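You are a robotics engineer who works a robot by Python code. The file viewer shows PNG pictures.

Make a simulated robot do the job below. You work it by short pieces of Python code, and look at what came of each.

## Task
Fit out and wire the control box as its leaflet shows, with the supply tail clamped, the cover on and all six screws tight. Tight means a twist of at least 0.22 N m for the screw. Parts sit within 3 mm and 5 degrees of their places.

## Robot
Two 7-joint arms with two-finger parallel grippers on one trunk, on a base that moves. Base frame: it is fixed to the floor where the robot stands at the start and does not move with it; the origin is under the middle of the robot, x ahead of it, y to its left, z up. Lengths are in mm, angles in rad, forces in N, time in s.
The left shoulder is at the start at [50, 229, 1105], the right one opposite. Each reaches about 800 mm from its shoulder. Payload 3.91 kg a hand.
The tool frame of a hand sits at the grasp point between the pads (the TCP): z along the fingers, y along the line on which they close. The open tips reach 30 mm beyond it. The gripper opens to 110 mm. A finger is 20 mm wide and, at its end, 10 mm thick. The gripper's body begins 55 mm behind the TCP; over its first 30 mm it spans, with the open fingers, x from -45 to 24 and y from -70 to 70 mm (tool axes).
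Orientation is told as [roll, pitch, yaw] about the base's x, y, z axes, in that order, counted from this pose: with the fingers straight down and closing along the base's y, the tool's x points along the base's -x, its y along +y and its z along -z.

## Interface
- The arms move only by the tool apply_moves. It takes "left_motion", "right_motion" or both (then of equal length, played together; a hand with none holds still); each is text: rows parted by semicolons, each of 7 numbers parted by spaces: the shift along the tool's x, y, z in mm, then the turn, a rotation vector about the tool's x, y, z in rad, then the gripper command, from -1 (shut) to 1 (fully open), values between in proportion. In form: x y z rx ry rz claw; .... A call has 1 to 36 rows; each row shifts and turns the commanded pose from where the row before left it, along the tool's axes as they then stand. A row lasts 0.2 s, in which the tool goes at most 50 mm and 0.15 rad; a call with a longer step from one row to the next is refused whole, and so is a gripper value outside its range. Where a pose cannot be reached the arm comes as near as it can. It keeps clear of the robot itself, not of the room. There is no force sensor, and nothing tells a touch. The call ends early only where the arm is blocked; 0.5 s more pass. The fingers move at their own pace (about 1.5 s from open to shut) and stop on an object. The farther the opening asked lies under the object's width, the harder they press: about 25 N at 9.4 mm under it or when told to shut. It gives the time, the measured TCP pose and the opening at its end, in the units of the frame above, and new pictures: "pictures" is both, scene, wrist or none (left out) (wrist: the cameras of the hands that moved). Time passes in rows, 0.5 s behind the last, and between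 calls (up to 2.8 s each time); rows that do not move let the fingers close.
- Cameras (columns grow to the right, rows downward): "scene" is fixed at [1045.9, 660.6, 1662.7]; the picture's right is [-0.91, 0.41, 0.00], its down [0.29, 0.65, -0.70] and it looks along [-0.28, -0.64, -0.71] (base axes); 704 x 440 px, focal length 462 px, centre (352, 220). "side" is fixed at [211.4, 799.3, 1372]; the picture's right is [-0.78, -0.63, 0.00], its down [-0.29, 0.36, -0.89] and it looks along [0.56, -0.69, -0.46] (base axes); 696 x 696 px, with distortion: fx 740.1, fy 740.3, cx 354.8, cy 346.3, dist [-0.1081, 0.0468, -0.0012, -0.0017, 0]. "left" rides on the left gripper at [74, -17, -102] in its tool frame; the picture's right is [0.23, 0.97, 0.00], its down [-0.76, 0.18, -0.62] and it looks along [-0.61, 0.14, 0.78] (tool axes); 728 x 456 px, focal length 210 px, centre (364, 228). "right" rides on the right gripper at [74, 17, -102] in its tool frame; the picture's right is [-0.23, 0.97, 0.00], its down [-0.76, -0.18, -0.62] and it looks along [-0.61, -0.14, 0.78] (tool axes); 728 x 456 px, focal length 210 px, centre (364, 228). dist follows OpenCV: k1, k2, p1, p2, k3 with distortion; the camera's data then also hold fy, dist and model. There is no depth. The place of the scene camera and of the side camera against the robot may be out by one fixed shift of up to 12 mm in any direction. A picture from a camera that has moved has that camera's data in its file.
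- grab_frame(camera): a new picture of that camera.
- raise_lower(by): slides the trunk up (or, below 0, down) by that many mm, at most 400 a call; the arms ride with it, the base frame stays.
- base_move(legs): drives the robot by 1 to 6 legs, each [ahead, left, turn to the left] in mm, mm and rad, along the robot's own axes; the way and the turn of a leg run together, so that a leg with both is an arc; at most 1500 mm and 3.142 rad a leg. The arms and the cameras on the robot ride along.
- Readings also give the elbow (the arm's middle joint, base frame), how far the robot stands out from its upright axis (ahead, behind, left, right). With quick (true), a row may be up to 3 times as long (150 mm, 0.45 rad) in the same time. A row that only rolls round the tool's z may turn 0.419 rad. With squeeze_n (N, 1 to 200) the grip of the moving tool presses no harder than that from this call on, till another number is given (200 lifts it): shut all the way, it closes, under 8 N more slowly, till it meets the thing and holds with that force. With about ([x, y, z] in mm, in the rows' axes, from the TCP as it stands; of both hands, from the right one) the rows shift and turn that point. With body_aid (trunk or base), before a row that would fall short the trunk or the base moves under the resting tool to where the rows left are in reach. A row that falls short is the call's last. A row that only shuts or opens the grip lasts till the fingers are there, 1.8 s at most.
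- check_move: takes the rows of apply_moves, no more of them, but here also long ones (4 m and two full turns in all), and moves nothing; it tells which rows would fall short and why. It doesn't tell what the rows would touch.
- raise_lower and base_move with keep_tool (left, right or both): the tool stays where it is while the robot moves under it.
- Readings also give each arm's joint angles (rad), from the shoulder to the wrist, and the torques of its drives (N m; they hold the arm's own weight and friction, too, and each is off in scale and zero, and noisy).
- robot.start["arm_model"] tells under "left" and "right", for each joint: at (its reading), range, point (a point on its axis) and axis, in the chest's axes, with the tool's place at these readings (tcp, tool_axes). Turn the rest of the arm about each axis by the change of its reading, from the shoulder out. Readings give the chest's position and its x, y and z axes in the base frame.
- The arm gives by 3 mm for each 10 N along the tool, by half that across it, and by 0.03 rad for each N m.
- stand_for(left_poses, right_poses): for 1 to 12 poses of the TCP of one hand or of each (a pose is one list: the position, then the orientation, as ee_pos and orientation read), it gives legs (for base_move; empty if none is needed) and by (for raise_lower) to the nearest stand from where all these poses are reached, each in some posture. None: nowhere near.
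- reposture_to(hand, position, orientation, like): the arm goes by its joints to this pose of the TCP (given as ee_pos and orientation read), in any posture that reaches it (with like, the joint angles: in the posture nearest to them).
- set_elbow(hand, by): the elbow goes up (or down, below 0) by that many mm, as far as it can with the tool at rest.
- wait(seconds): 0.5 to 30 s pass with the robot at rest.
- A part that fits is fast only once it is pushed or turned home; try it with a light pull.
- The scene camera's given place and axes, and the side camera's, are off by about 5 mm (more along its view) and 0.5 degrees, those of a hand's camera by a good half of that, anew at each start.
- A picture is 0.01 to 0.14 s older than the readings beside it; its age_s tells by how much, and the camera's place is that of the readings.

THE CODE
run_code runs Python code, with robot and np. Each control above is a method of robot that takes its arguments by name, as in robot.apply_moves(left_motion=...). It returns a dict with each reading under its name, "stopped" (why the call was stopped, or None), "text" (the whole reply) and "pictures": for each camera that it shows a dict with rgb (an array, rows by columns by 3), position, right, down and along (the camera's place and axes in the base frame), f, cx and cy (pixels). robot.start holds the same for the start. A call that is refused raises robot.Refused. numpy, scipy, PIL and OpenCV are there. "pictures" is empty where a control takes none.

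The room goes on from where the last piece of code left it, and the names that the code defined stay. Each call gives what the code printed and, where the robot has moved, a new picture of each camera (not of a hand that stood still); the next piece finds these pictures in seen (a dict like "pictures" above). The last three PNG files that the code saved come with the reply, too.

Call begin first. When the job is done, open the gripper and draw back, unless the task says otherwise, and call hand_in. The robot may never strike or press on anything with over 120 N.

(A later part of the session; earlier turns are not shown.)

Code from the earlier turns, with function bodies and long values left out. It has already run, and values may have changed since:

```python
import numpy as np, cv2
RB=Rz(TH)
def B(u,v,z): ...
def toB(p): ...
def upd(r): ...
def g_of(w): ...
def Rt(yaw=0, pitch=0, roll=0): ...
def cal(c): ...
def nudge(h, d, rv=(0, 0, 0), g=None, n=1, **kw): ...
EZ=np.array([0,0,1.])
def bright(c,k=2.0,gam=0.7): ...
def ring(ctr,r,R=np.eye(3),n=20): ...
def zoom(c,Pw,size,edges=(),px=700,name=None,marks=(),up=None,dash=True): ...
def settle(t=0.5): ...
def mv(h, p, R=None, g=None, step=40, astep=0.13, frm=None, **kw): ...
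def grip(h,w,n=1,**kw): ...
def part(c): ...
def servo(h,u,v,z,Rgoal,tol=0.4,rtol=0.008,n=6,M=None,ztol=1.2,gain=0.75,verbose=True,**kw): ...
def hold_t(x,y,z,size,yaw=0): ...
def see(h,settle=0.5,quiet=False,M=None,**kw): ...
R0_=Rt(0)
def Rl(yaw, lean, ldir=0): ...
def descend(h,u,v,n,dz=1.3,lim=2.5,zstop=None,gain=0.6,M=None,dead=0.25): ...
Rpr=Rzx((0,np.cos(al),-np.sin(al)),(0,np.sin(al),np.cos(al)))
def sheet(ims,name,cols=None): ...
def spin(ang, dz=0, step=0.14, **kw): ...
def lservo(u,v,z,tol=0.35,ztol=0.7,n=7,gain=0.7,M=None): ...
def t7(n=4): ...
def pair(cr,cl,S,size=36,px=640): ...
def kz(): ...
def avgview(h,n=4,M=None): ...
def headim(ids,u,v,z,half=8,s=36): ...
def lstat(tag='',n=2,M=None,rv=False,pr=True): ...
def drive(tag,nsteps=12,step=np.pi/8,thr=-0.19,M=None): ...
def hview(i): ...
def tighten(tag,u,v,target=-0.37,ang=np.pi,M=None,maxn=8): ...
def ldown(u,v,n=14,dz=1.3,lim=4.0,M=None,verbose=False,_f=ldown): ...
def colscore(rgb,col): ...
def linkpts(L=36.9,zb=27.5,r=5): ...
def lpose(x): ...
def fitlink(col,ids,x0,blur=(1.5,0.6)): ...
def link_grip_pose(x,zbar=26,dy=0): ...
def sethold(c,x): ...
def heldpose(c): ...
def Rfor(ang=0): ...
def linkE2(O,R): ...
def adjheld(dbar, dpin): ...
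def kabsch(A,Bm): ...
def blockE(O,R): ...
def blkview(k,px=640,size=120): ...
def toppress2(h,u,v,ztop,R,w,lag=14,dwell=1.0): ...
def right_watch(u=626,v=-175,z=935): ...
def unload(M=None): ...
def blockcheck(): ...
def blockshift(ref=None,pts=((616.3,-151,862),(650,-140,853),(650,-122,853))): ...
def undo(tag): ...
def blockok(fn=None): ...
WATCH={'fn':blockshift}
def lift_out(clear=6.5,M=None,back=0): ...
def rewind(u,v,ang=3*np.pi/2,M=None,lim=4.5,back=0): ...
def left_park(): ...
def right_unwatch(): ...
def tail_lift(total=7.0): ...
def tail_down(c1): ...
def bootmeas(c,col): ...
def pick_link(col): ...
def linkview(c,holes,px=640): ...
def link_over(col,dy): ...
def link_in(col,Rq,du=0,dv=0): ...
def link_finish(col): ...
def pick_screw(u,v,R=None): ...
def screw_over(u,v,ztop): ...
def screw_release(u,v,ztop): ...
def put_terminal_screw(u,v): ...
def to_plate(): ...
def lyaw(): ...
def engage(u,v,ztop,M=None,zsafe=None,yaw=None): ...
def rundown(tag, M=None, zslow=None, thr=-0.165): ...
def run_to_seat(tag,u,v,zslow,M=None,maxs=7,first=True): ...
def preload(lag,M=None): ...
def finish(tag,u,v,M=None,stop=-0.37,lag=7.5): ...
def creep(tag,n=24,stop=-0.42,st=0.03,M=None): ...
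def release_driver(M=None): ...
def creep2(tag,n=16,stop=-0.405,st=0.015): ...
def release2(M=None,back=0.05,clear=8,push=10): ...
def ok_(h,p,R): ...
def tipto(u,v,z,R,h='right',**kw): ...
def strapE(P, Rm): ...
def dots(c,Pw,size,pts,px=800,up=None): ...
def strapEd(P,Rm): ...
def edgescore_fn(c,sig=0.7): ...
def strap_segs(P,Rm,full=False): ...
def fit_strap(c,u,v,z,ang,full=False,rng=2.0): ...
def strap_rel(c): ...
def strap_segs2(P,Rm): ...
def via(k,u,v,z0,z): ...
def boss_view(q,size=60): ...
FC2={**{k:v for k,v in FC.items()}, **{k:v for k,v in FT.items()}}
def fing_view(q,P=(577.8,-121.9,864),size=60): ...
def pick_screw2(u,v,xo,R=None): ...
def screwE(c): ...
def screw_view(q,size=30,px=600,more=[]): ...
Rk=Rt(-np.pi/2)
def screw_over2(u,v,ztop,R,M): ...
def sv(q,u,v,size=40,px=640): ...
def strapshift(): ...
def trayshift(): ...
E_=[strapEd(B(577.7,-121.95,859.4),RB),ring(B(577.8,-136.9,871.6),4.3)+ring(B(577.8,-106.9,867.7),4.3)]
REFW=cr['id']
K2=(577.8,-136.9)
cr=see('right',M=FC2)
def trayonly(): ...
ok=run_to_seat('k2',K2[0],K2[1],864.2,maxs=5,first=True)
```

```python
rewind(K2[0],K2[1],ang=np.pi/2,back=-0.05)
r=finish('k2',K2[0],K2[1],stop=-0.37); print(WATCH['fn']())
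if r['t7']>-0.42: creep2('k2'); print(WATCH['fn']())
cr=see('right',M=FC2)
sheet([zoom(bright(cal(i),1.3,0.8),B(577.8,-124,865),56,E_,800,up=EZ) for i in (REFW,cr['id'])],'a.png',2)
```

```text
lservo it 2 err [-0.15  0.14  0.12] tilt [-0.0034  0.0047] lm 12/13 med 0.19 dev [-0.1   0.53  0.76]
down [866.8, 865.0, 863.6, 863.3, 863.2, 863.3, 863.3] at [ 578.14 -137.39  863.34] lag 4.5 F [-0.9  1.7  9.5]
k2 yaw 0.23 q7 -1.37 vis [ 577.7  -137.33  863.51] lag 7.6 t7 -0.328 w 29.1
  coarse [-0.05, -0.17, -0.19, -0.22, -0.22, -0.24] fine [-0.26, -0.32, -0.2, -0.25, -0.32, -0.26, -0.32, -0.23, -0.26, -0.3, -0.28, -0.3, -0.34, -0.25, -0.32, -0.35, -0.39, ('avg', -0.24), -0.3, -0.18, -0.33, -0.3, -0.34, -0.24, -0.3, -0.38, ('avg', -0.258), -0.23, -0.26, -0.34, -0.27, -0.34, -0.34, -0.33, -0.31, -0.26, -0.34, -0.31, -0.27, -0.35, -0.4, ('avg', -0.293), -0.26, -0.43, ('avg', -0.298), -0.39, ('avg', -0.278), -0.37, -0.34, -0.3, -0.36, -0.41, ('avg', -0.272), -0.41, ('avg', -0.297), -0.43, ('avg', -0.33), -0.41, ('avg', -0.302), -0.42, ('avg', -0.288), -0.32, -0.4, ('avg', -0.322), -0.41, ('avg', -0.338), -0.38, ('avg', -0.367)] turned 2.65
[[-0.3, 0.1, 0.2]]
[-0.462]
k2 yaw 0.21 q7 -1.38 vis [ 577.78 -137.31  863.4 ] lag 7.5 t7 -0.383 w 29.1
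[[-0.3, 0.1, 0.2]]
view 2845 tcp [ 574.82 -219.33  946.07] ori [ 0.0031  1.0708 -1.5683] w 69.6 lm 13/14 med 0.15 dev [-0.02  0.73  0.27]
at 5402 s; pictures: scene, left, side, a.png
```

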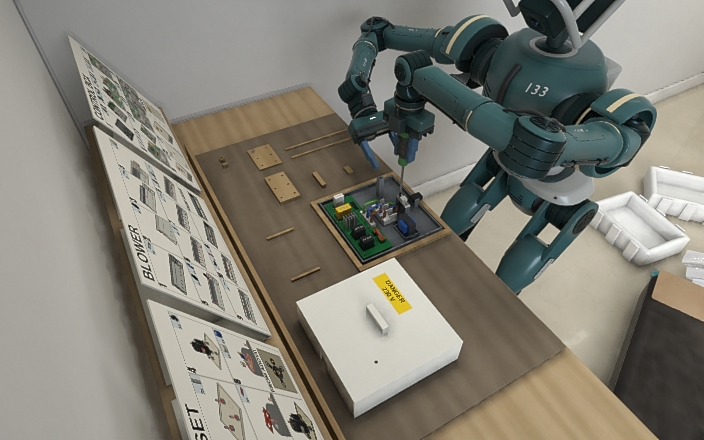

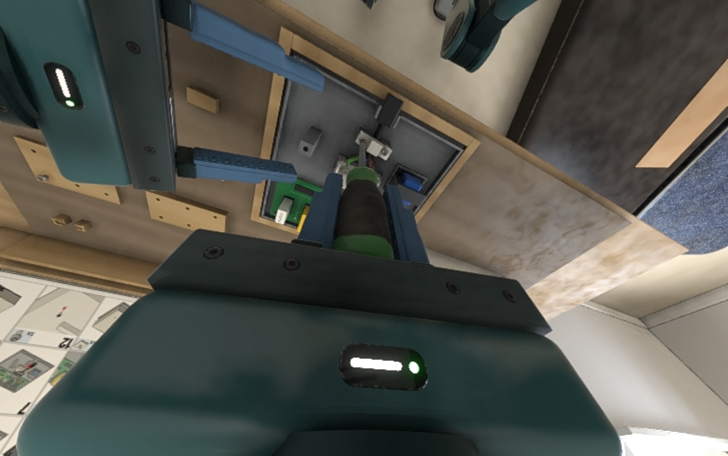

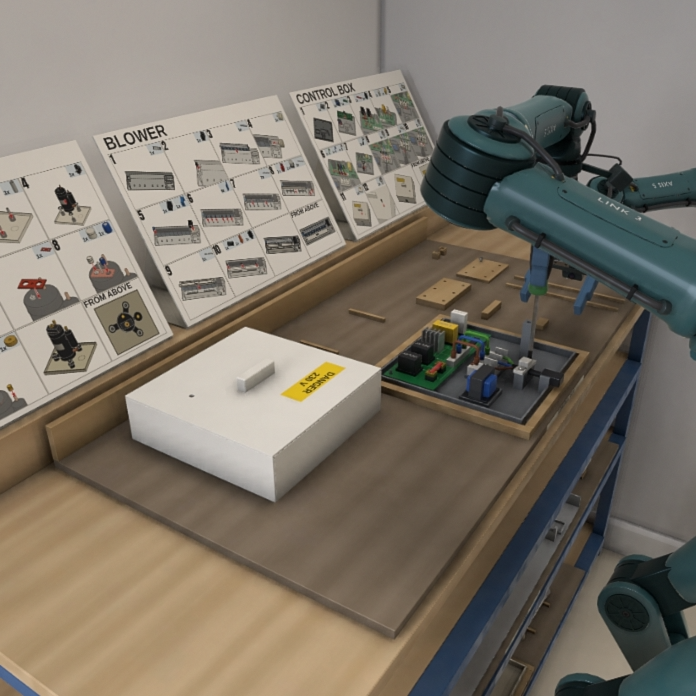

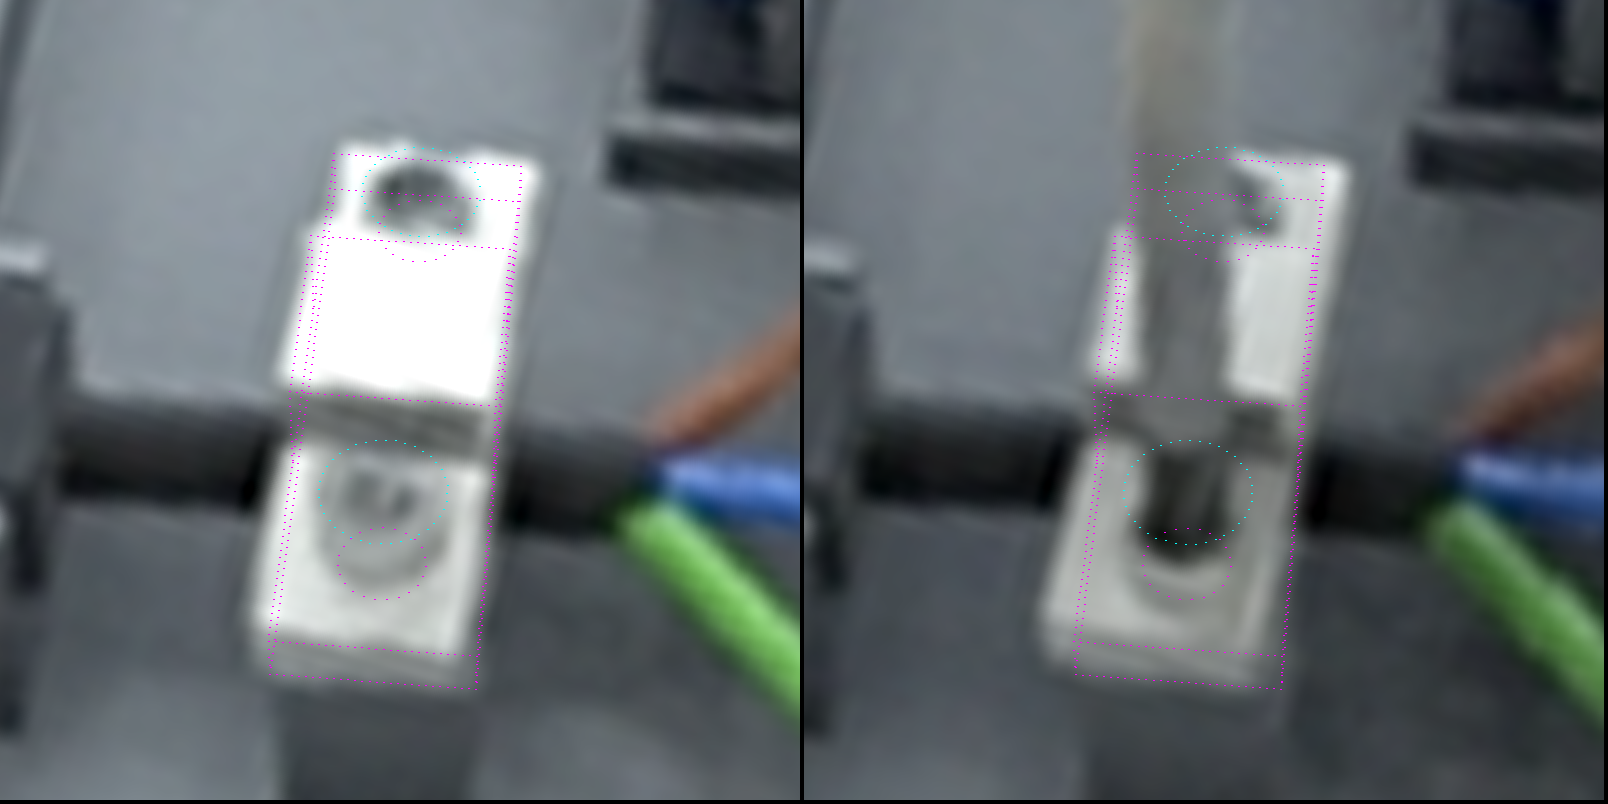

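```python
release2(push=0)
nudge('left',(0,0,65),n=3); cw=see('right',M=FC2)
left_park()
mv('right',B(580,-220,985),Rpr); mv('right',B(580,-200,985),Rk)
mv('right',B(578,-180,935),Rk); ca=see('right',M=FC2)
mv('right',B(600,-140,960),Rt(-0.7))
mv('right',B(650,-122,935),R0_); cb=see('right')
mv('right',B(577,-122,925),Rl(0,0.32,0)); cc=see('right',M=FC2)
for q in (cw,ca,cb,cc): print(q['id'],fit_strap(cal(q['id']),577.4,-121.7,859.4,-0.07,True))
E_=[strapEd(B(577.7,-121.95,859.4),RB),ring(B(577.8,-136.9,867.7),4.3)+ring(B(577.8,-106.9,867.7),4.3)]
sheet([zoom(bright(cal(q['id']),1.2,0.8),B(577.8,-122,865),56,E_,900) for q in (cw,ca,cb,cc)],'a.png',2)
```

```text
unload [-0.28, -0.1, 0.0, 0.02]
rise [864.3, 866.1, 867.4, 868.7] watch [[-0.1, 0.1, -0.0]]
view 2856 tcp [ 575.34 -219.33  945.53] ori [ 0.0021  1.0716 -1.5702] w 69.6 lm 13/15 med 0.15 dev [-0.5   0.51 -0.31]
view 2857 tcp [ 578.6  -179.    935.48] ori [-0.0074  0.0017 -1.5651] w 69.6 lm 12/15 med 0.20 dev [ 0.71  1.47 -0.14]
view 2858 tcp [ 651.26 -121.78  935.22] ori [-0.0008 -0.0033  0.0103] w 69.6 lm 9/10 med 0.26 dev [-0.3   1.27 -0.14]
view 2859 tcp [ 575.97 -120.97  923.7 ] ori [ 0.0021 -0.3187  0.001 ] w 69.6 lm 14/15 med 0.10 dev [-0.14  0.96 -0.09]
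2856 (array([ 576.99593136, -120.12821596,   -0.07866437]), 0.48436372491921376)
2857 (array([ 577.72811445, -120.81383257,   -0.09763718]), 0.5398907225882551)
2858 (array([ 577.54687903, -121.58844721,   -0.08803944]), 0.5644761000435)
2859 (array([ 577.58654993, -121.44734796,   -0.07606793]), 0.43870030194672344)
at 5439 s; pictures: scene, right, left, side, a.png
```

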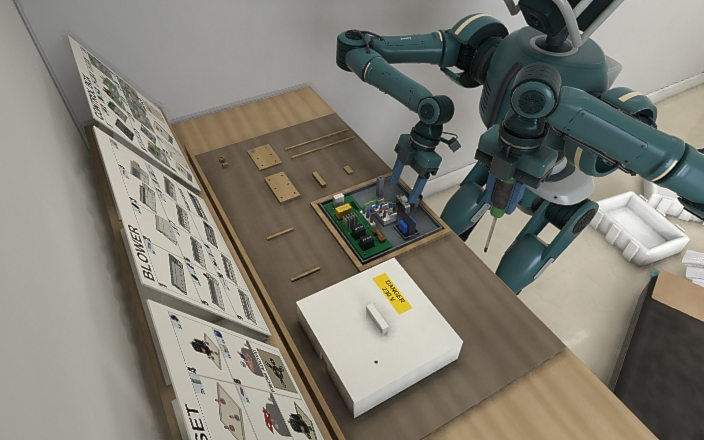

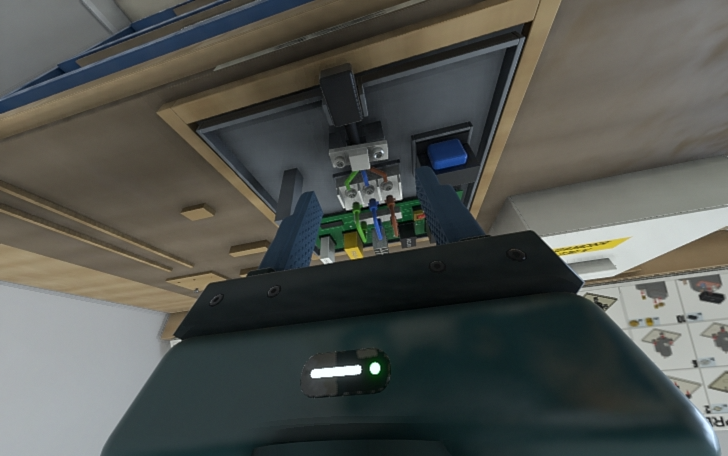

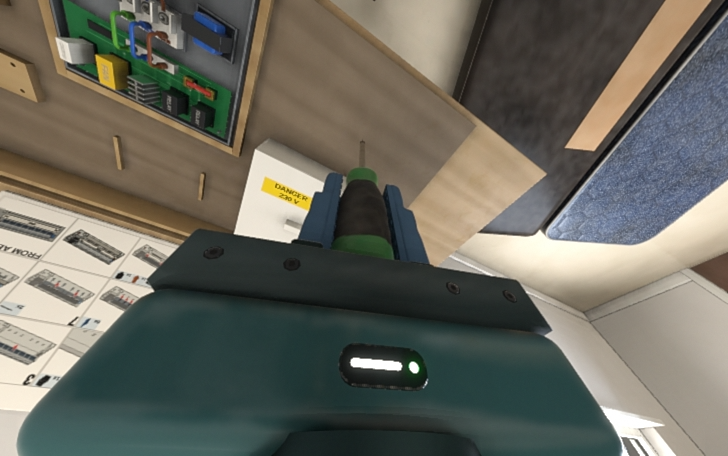

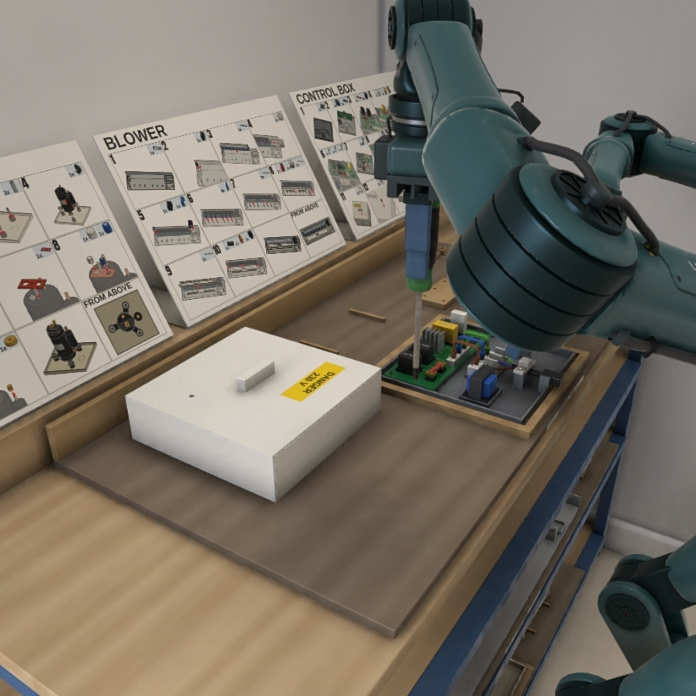

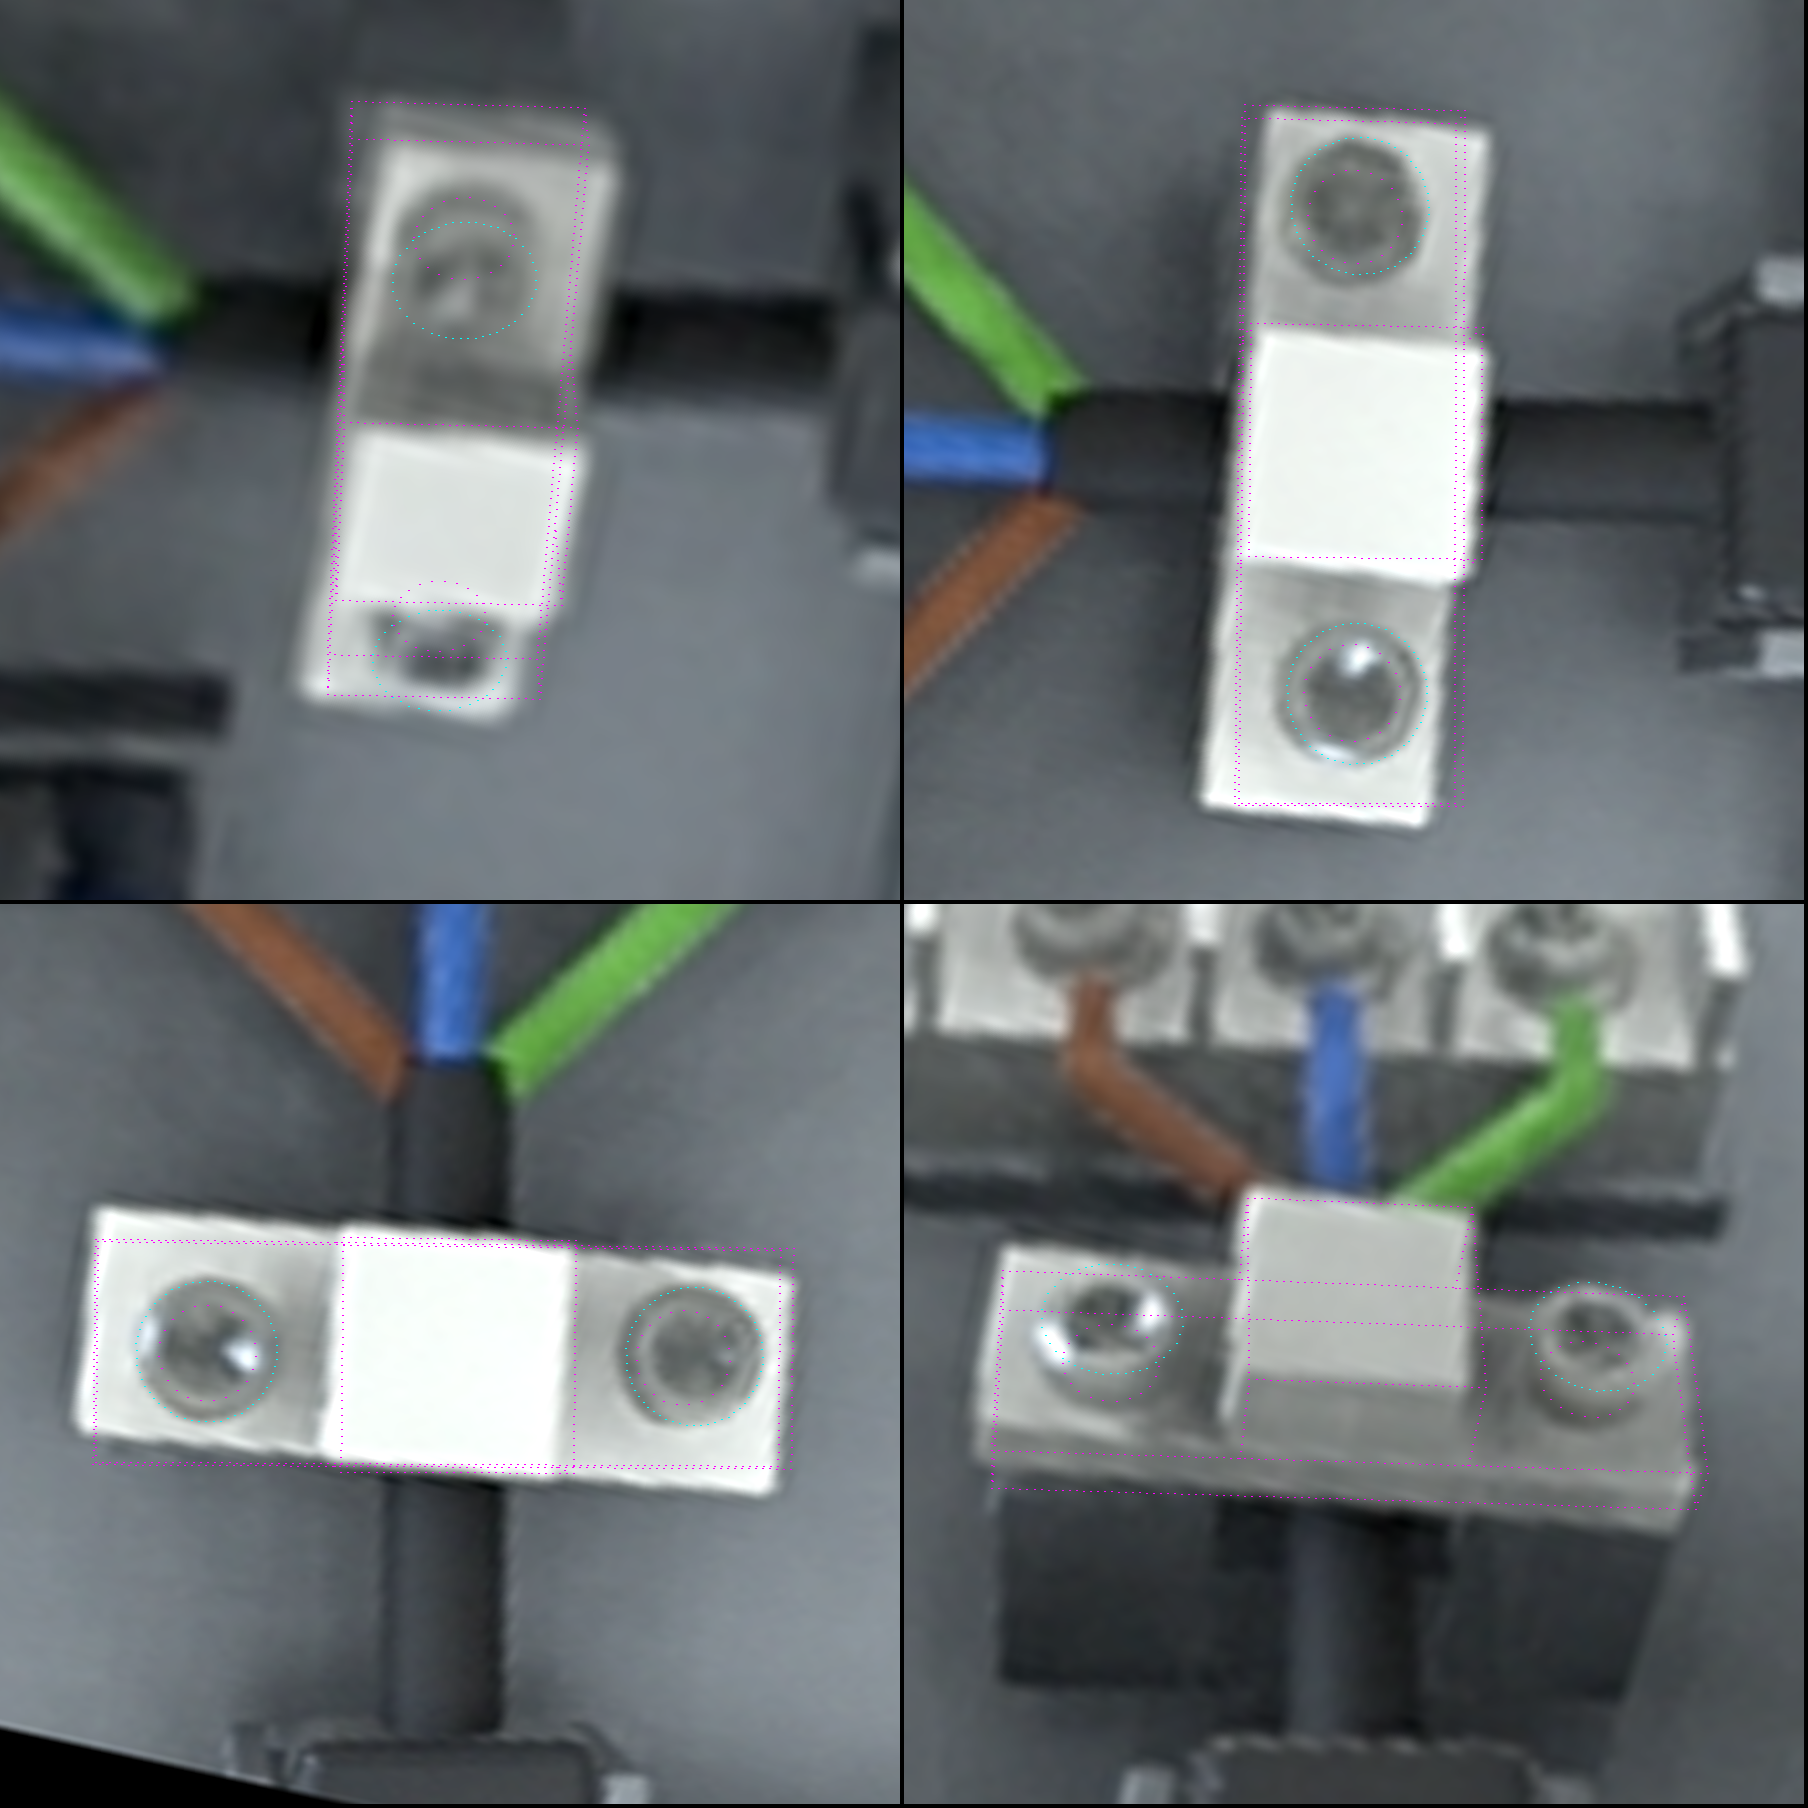

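```python
hold_t(0,0.1,31,(1,1,1))
mv('right',B(585,-130,965),R0_,g=g_of(21.5))
mv('right',B(578,-144,945),Rk)
c=servo('right',577.7,-144,876,Rk,tol=0.5,M=FC2)
c=servo('right',577.6,-144,865.5,Rk,tol=0.4,M=FC2)
c=descend('right',577.6,-144,6,dz=1.8,lim=1.8,zstop=856.6,M=FC2)
def sq_view(q,v,px=800): 
    k=cal(q['id']); return zoom(bright(k,1.3,0.8),B(577.8,v,862),56,[strapEd(B(577.7,-121.95,859.4),RB)],px)
sheet([sq_view(c,-128)],'a.png',1)
```

```text
servo it 3 err [-0.4   0.19 -0.33] [-0.0012  0.0019  0.0001] lm 10/11 med 0.18 dev [ 0.15  1.65 -0.11]
  servo it 5 err [-0.36  0.02 -0.23] [-0.0005  0.003   0.0007] lm 7/10 med 0.21 dev [-0.24 -0.15 -0.28]
cmd -1.8 lag -0.2 part [ 578.04 -143.84  863.62] ori [ 0.003  0.    -1.572] F [-0.1 -0.9  0.1] lm 8/10 
cmd -3.6 lag 0.3 part [ 577.85 -143.88  862.39] ori [ 0.003  0.001 -1.571] F [ 0.  -0.4 -0.1] lm 8/10 
cmd -5.4 lag -0.2 part [ 577.9  -143.89  860.04] ori [ 0.004  0.001 -1.57 ] F [ 0.4 -0.3 -0.3] lm 9/10 
cmd -7.2 lag 0.8 part [ 577.5  -144.56  859.21] ori [ 0.002  0.001 -1.571] F [-0.4  0.2 -0.2] lm 7/10 
cmd -9.0 lag 0.2 part [ 577.62 -144.71  856.89] ori [ 0.002  0.001 -1.571] F [ 0.1 -0.8 -0.1] lm 7/8 m
cmd -10.8 lag -0.5 part [ 576.54 -144.2   854.34] ori [ 0.003  0.001 -1.57 ] F [ 0.4  0.1 -0.4] lm 7/8 m
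at 5461 s; pictures: scene, right, side, a.png
```

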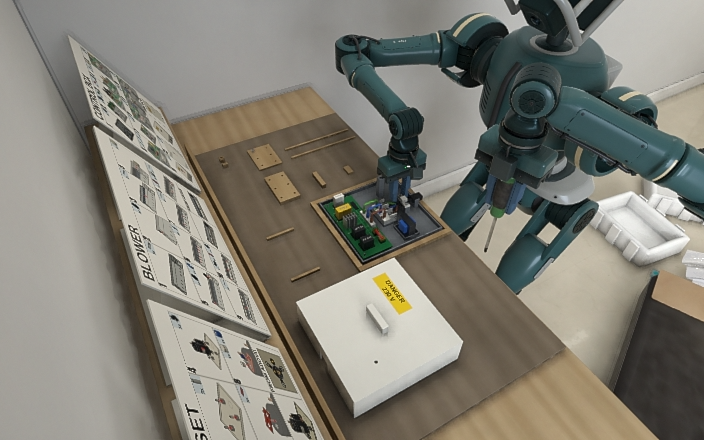

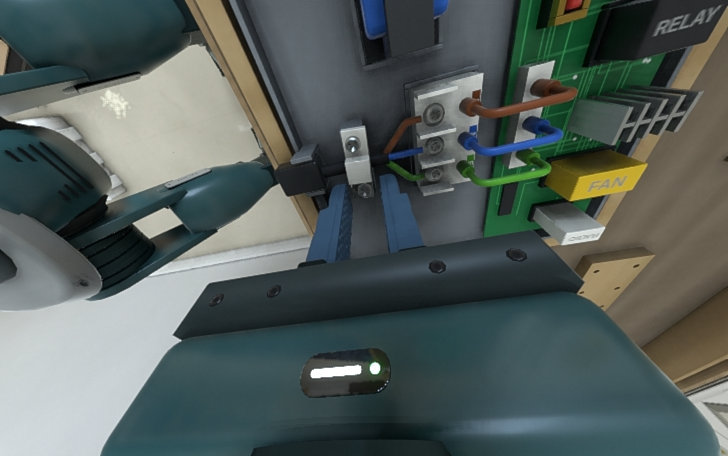

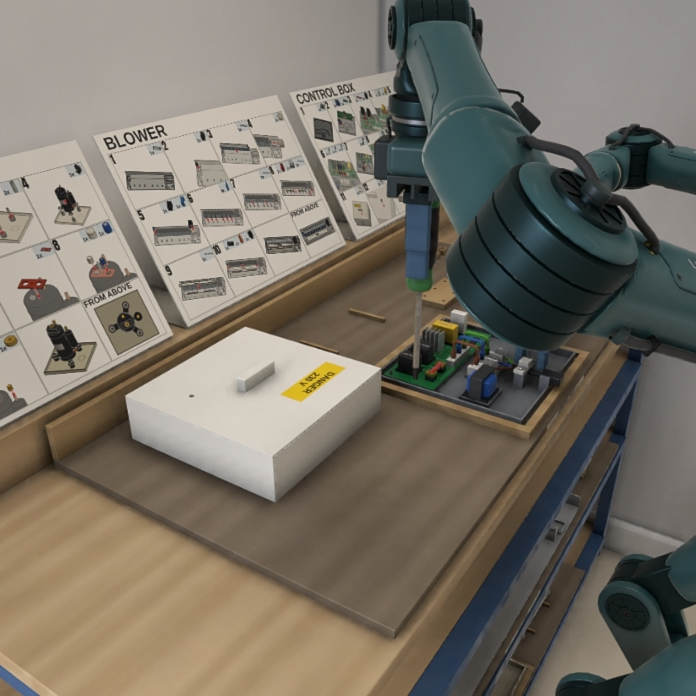

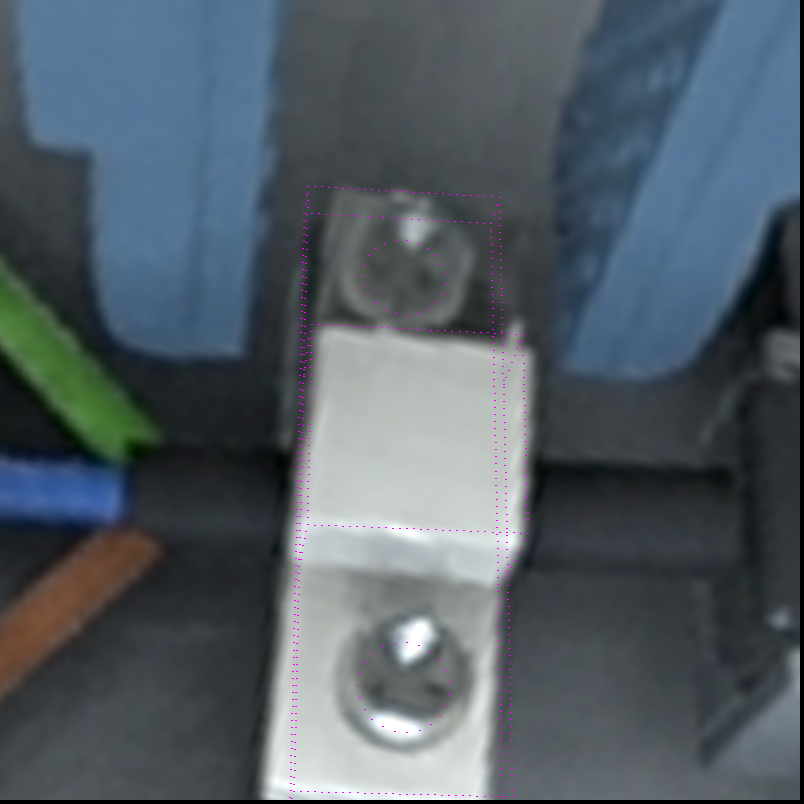

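```python
nudge('right',(0.7,0,0.8),n=2); c=see('right',M=FC2); print(part(c).round(2))
ims=[]
for F in (5,12,25):
    grip('right',0,squeeze_n=F); settle(1.5); q=see('right',M=FC2); print(F,'w',q['w'],part(q).round(2)); ims.append(sq_view(q,-122,640))
sheet(ims,'a.png',3)
```

```text
view 2877 tcp [ 576.81 -143.3   886.4 ] ori [ 0.0037  0.0007 -1.5703] w 22.3 lm 7/9 med 0.20 dev [0.35 1.85 0.17]
[ 577.02 -143.28  855.4 ]
view 2878 tcp [ 576.52 -143.56  886.73] ori [ 0.0001  0.0002 -1.5705] w 15.3 lm 7/8 med 0.28 dev [0.17 2.1  0.42]
5 w 15.3 [ 576.63 -143.55  855.73]
view 2879 tcp [ 577.05 -143.66  886.28] ori [ 0.0014  0.0011 -1.5721] w 15.2 lm 7/9 med 0.27 dev [-0.06  1.95 -0.3 ]
12 w 15.2 [ 577.19 -143.62  855.28]
view 2880 tcp [ 577.17 -143.68  886.37] ori [ 0.0036  0.0011 -1.5747] w 14.8 lm 7/9 med 0.28 dev [-0.02  1.86 -0.2 ]
25 w 14.8 [ 577.38 -143.65  855.37]
at 5478 s; pictures: scene, right, side, a.png
```

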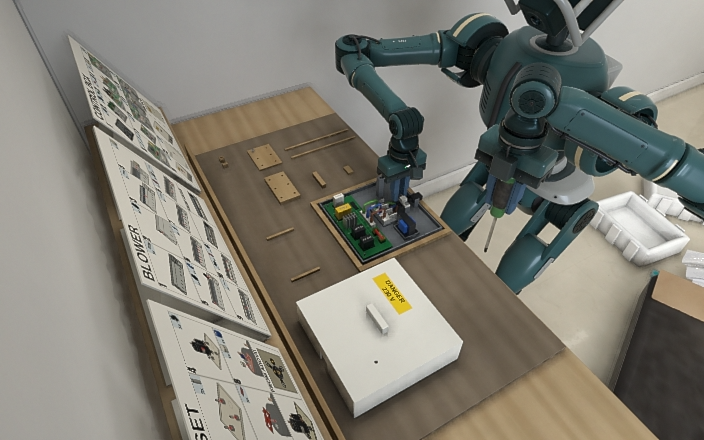

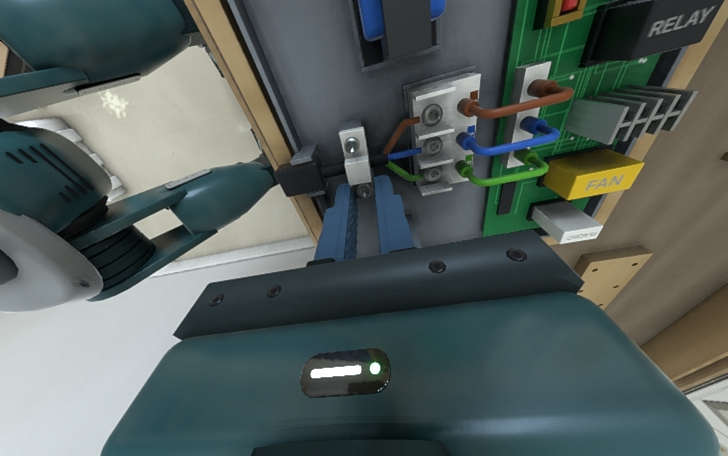

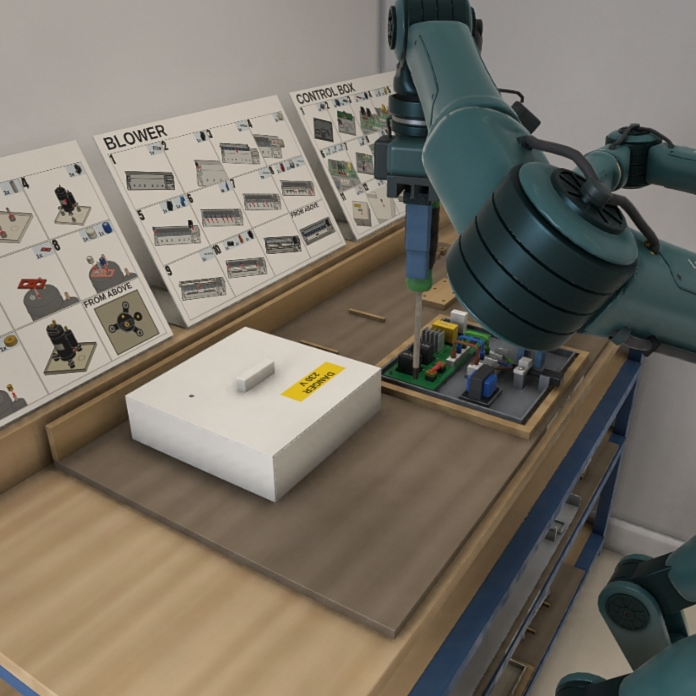

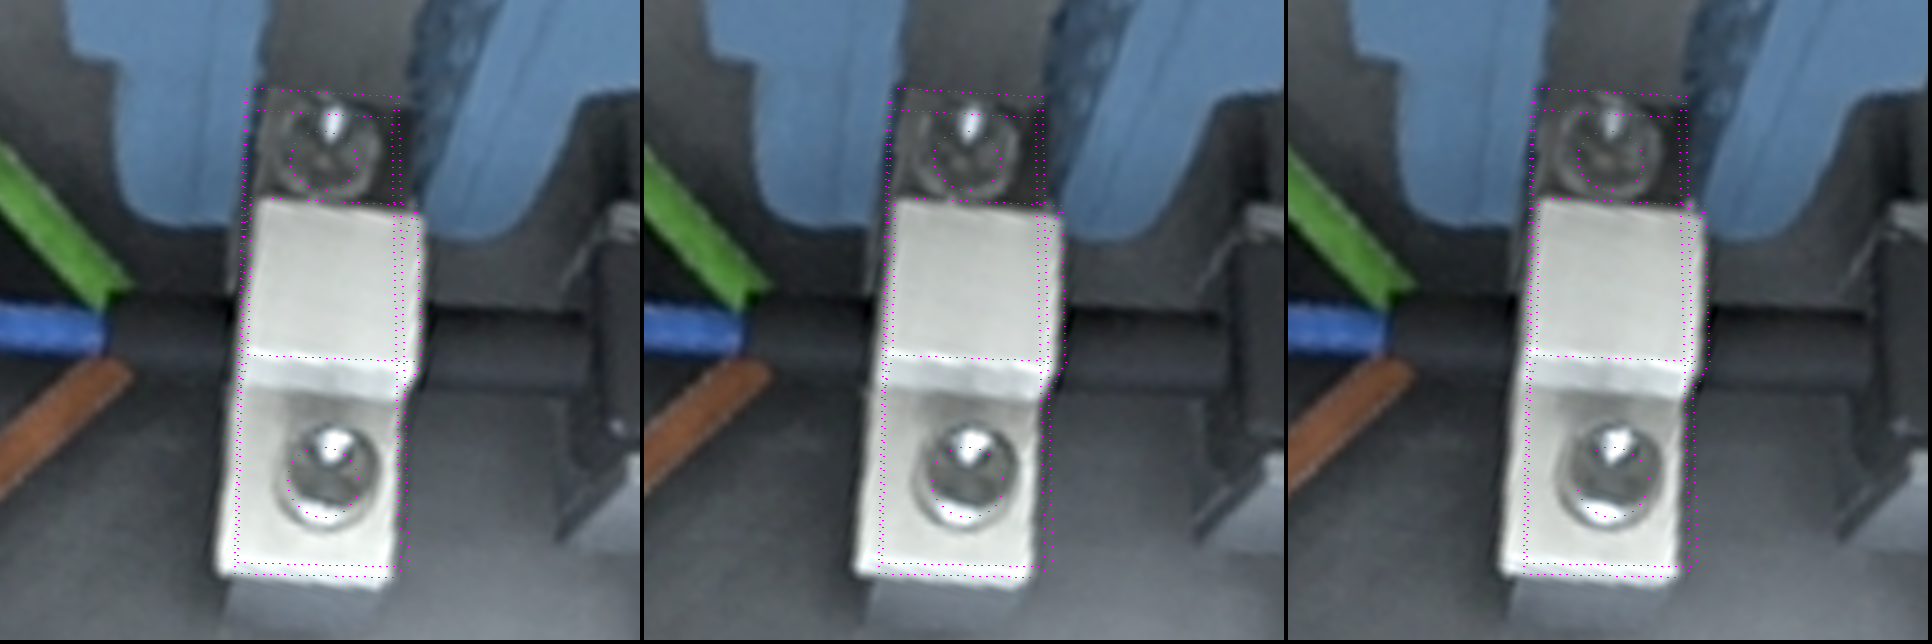

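```python
grip('right',0,squeeze_n=200)
ims=[]
for k in range(3):
    upd(robot.wait(seconds=20)); q=see('right',M=FC2); print('w',q['w'],part(q).round(2),fit_strap(cal(q['id']),577.9,-121.2,859.4,-0.06,True)); ims.append(sq_view(q,-122,640))
sheet(ims,'a.png',3)
```

```text
view 2881 tcp [ 577.16 -143.63  886.55] ori [ 0.0031  0.0004 -1.5733] w 14.2 lm 7/9 med 0.29 dev [-0.78  1.46  0.37]
w 14.2 [ 577.35 -143.62  855.55] (array([ 577.90552167, -121.22017876,   -0.04159865]), 0.4633411657204448)
view 2882 tcp [ 577.23 -143.69  886.44] ori [ 0.0028  0.0008 -1.5728] w 14.2 lm 7/9 med 0.28 dev [-0.68  1.41  0.25]
w 14.2 [ 577.42 -143.67  855.44] (array([ 577.92918617, -121.24646825,   -0.04134397]), 0.4660119108497177)
view 2883 tcp [ 577.24 -143.71  886.42] ori [ 0.0026  0.0008 -1.5727] w 14.2 lm 7/9 med 0.26 dev [-0.66  1.4   0.22]
w 14.2 [ 577.42 -143.68  855.42] (array([ 577.89341921, -121.20470941,   -0.03917683]), 0.459816063421363)
at 5545 s; pictures: scene, side, a.png
```

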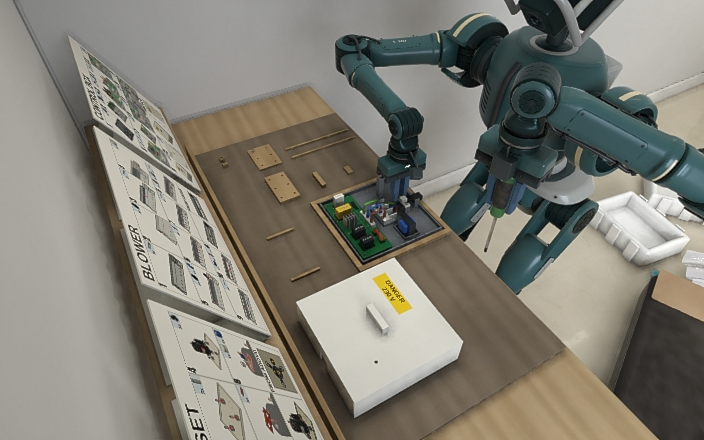

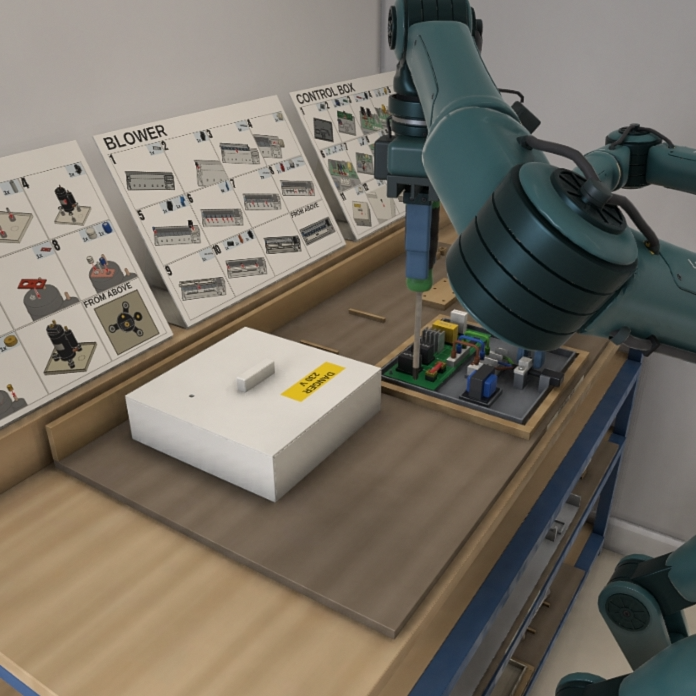

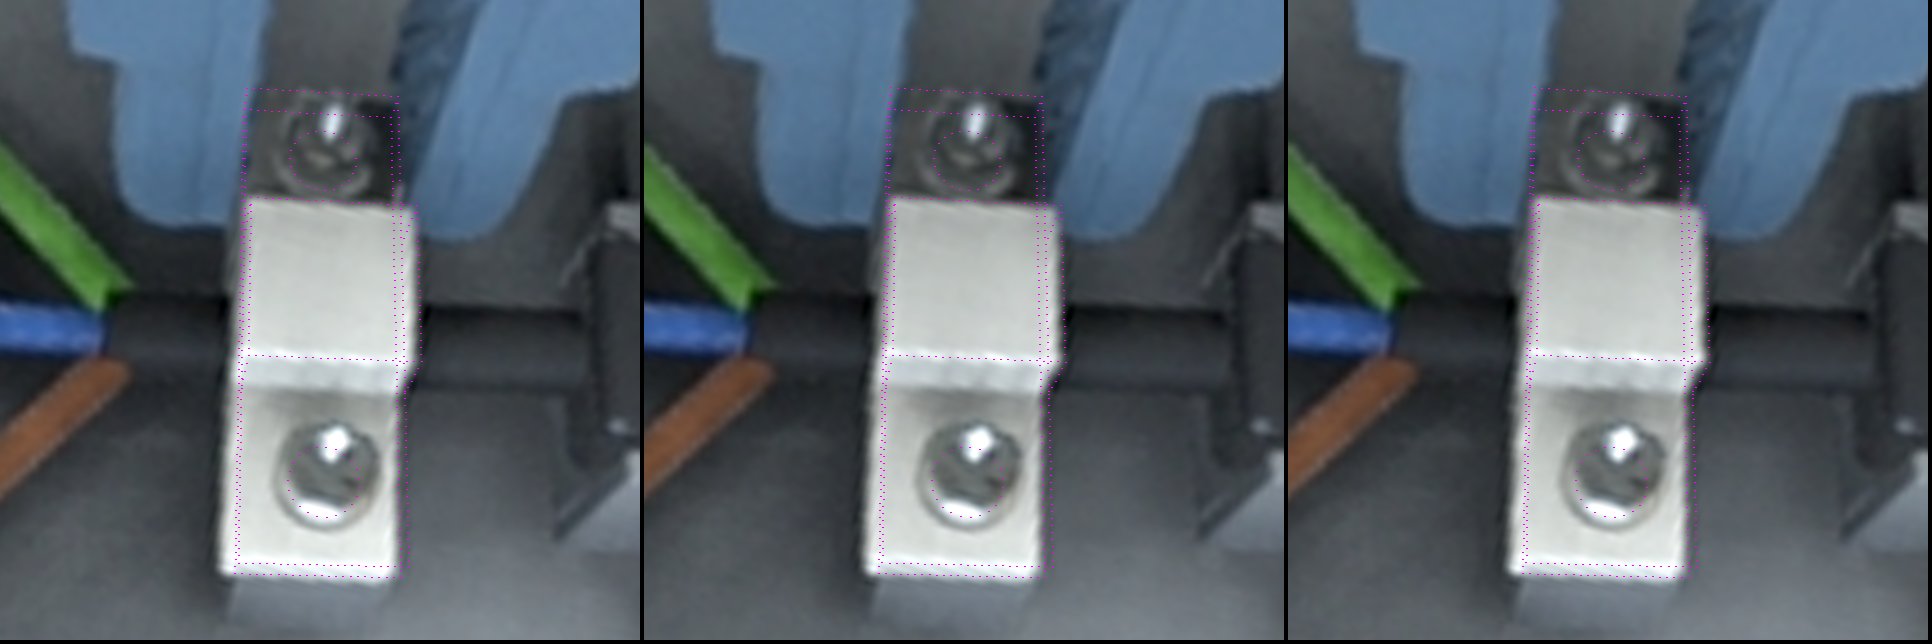

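```python
grip('right',21.5); settle(0.5)
nudge('right',(0,0,10),n=3); nudge('right',(0,0,16),n=3)
c=see('right',M=FC2); print(fit_strap(cal(c['id']),577.9,-121.2,859.4,-0.04,True))
c=servo('right',578.0,-99.5,880,Rk,tol=0.5,M=FC2)
c=servo('right',578.0,-99.5,865.5,Rk,tol=0.4,M=FC2)
c=descend('right',578.0,-99.5,6,dz=1.7,lim=1.8,zstop=857.0,M=FC2)
sheet([sq_view(c,-110)],'a.png',1)
```

```text
view 2884 tcp [ 577.09 -143.13  912.41] ori [ 0.0024  0.0014 -1.5729] w 22.1 lm 10/11 med 0.18 dev [-0.11  0.56  0.24]
(array([ 578.04513065, -121.06876041,   -0.03546733]), 0.48699145576607633)
  servo it 1 err [ 0.12 -0.29 -0.62] [-0.0018  0.0019  0.0013] lm 12/13 med 0.24 dev [-0.21  1.    0.28]
  servo it 1 err [-0.   -0.35  0.56] [-0.0009  0.0022  0.0013] lm 10/11 med 0.24 dev [-0.11  1.24  0.37]
cmd -1.7 lag 0.6 part [578.09 -99.22 863.91] ori [ 0.002  0.001 -1.572] F [ 0.  -0.9 -0. ] lm 10/11
cmd -3.4 lag 0.3 part [ 577.55 -100.07  861.88] ori [ 0.002  0.001 -1.572] F [ 0.4  1.2 -0.9] lm 10/11
cmd -5.1 lag 0.9 part [578.07 -99.12 860.79] ori [ 0.002  0.001 -1.572] F [ 0.8  1.  -0.5] lm 9/11 
cmd -6.8 lag 0.5 part [ 578.43 -100.52  858.74] ori [ 0.002  0.002 -1.572] F [ 0.8  0.3 -0.5] lm 9/11 
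cmd -8.5 lag 0.2 part [578.92 -99.55 856.74] ori [ 0.002  0.002 -1.572] F [ 0.5  0.9 -0.8] lm 11/12
at 5559 s; pictures: scene, right, side, a.png
```

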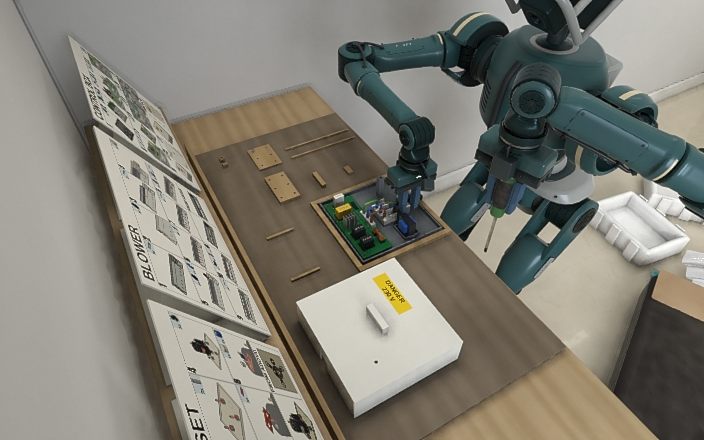

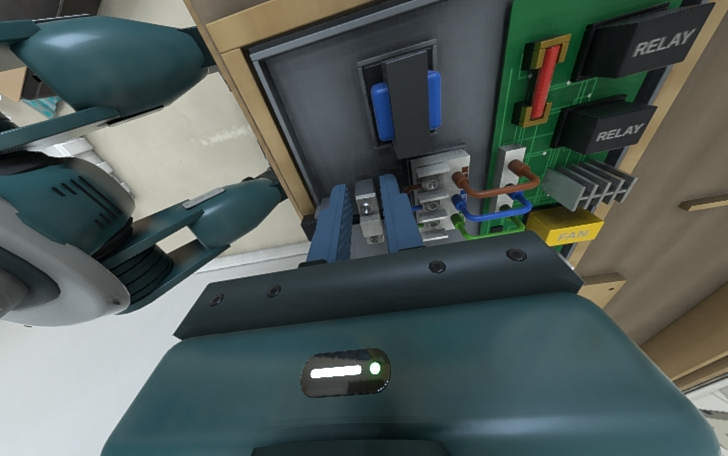

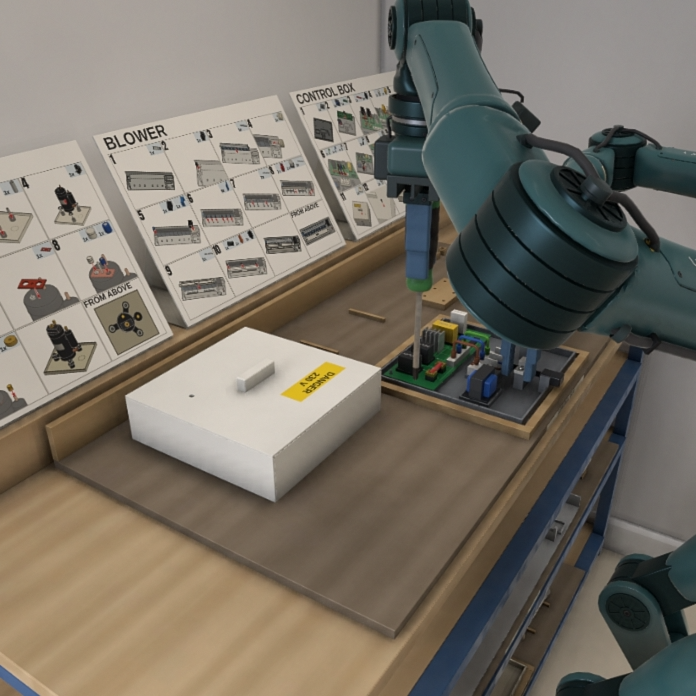

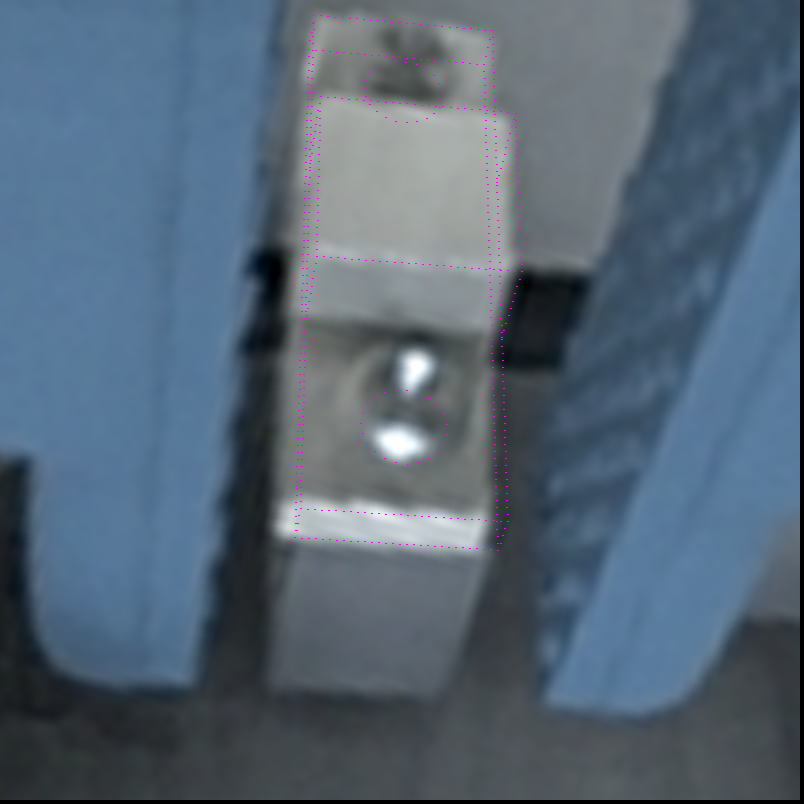

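```python
nudge('right',(-0.6,0,0),n=2)
grip('right',0,squeeze_n=8); settle(1.0); q=see('right',M=FC2); print('w',q['w'],part(q).round(2))
grip('right',0,squeeze_n=200)
for k in range(2):
    upd(robot.wait(seconds=15)); q=see('right',M=FC2); print('w',q['w'],part(q).round(2))
grip('right',21.5); settle(0.5)
nudge('right',(0,0,10),n=3); nudge('right',(0,0,30),n=3)
mv('right',B(578,-180,940),Rk,g=g_of(70)); ca=see('right',M=FC2)
mv('right',B(600,-140,960),Rt(-0.7))
mv('right',B(650,-122,935),R0_); cb=see('right')
mv('right',B(577,-122,925),Rl(0,0.32,0)); cc=see('right',M=FC2)
for q in (ca,cb,cc): print(q['id'],fit_strap(cal(q['id']),577.7,-121.7,859.4,-0.01,True))
sheet([zoom(bright(cal(q['id']),1.2,0.8),B(577.8,-122,865),56,E_,660) for q in (ca,cb,cc)],'a.png',3)
```

```text
view 2895 tcp [ 577.85 -100.03  887.74] ori [ 0.0007  0.0016 -1.573 ] w 14.9 lm 10/12 med 0.34 dev [-1.05  0.96 -0.38]
w 14.9 [577.97 -99.98 856.74]
view 2896 tcp [ 577.45 -100.07  887.58] ori [-0.0011  0.0017 -1.5727] w 14.0 lm 10/12 med 0.29 dev [-1.78  1.01  0.15]
w 14.0 [ 577.52 -100.01  856.58]
view 2897 tcp [ 577.45 -100.06  887.6 ] ori [-0.0007  0.0017 -1.5726] w 14.0 lm 10/12 med 0.25 dev [-1.86  0.97  0.18]
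w 14.0 [ 577.53 -100.01  856.6 ]
view 2898 tcp [ 575.7  -180.32  939.33] ori [-0.0021  0.0005 -1.5679] w 70.0 lm 12/15 med 0.24 dev [-0.03  0.73 -0.37]
view 2899 tcp [ 648.95 -121.61  935.63] ori [-0.0069  0.0003 -0.0008] w 70.0 lm 10/11 med 0.27 dev [-0.41  2.   -1.03]
view 2900 tcp [ 577.94 -119.88  922.06] ori [ 0.0002 -0.3203  0.0019] w 70.0 lm 14/15 med 0.15 dev [-1.45  1.18 -0.97]
2898 (array([ 577.81402259, -121.56774239,   -0.00267915]), 0.5386846872090486)
2899 (array([ 577.57135706, -122.23966793,   -0.00283351]), 0.5538811108484641)
2900 (array([ 577.8887554 , -121.89979017,    0.00945282]), 0.4274189599207136)
at 5611 s; pictures: scene, right, side, a.png
```

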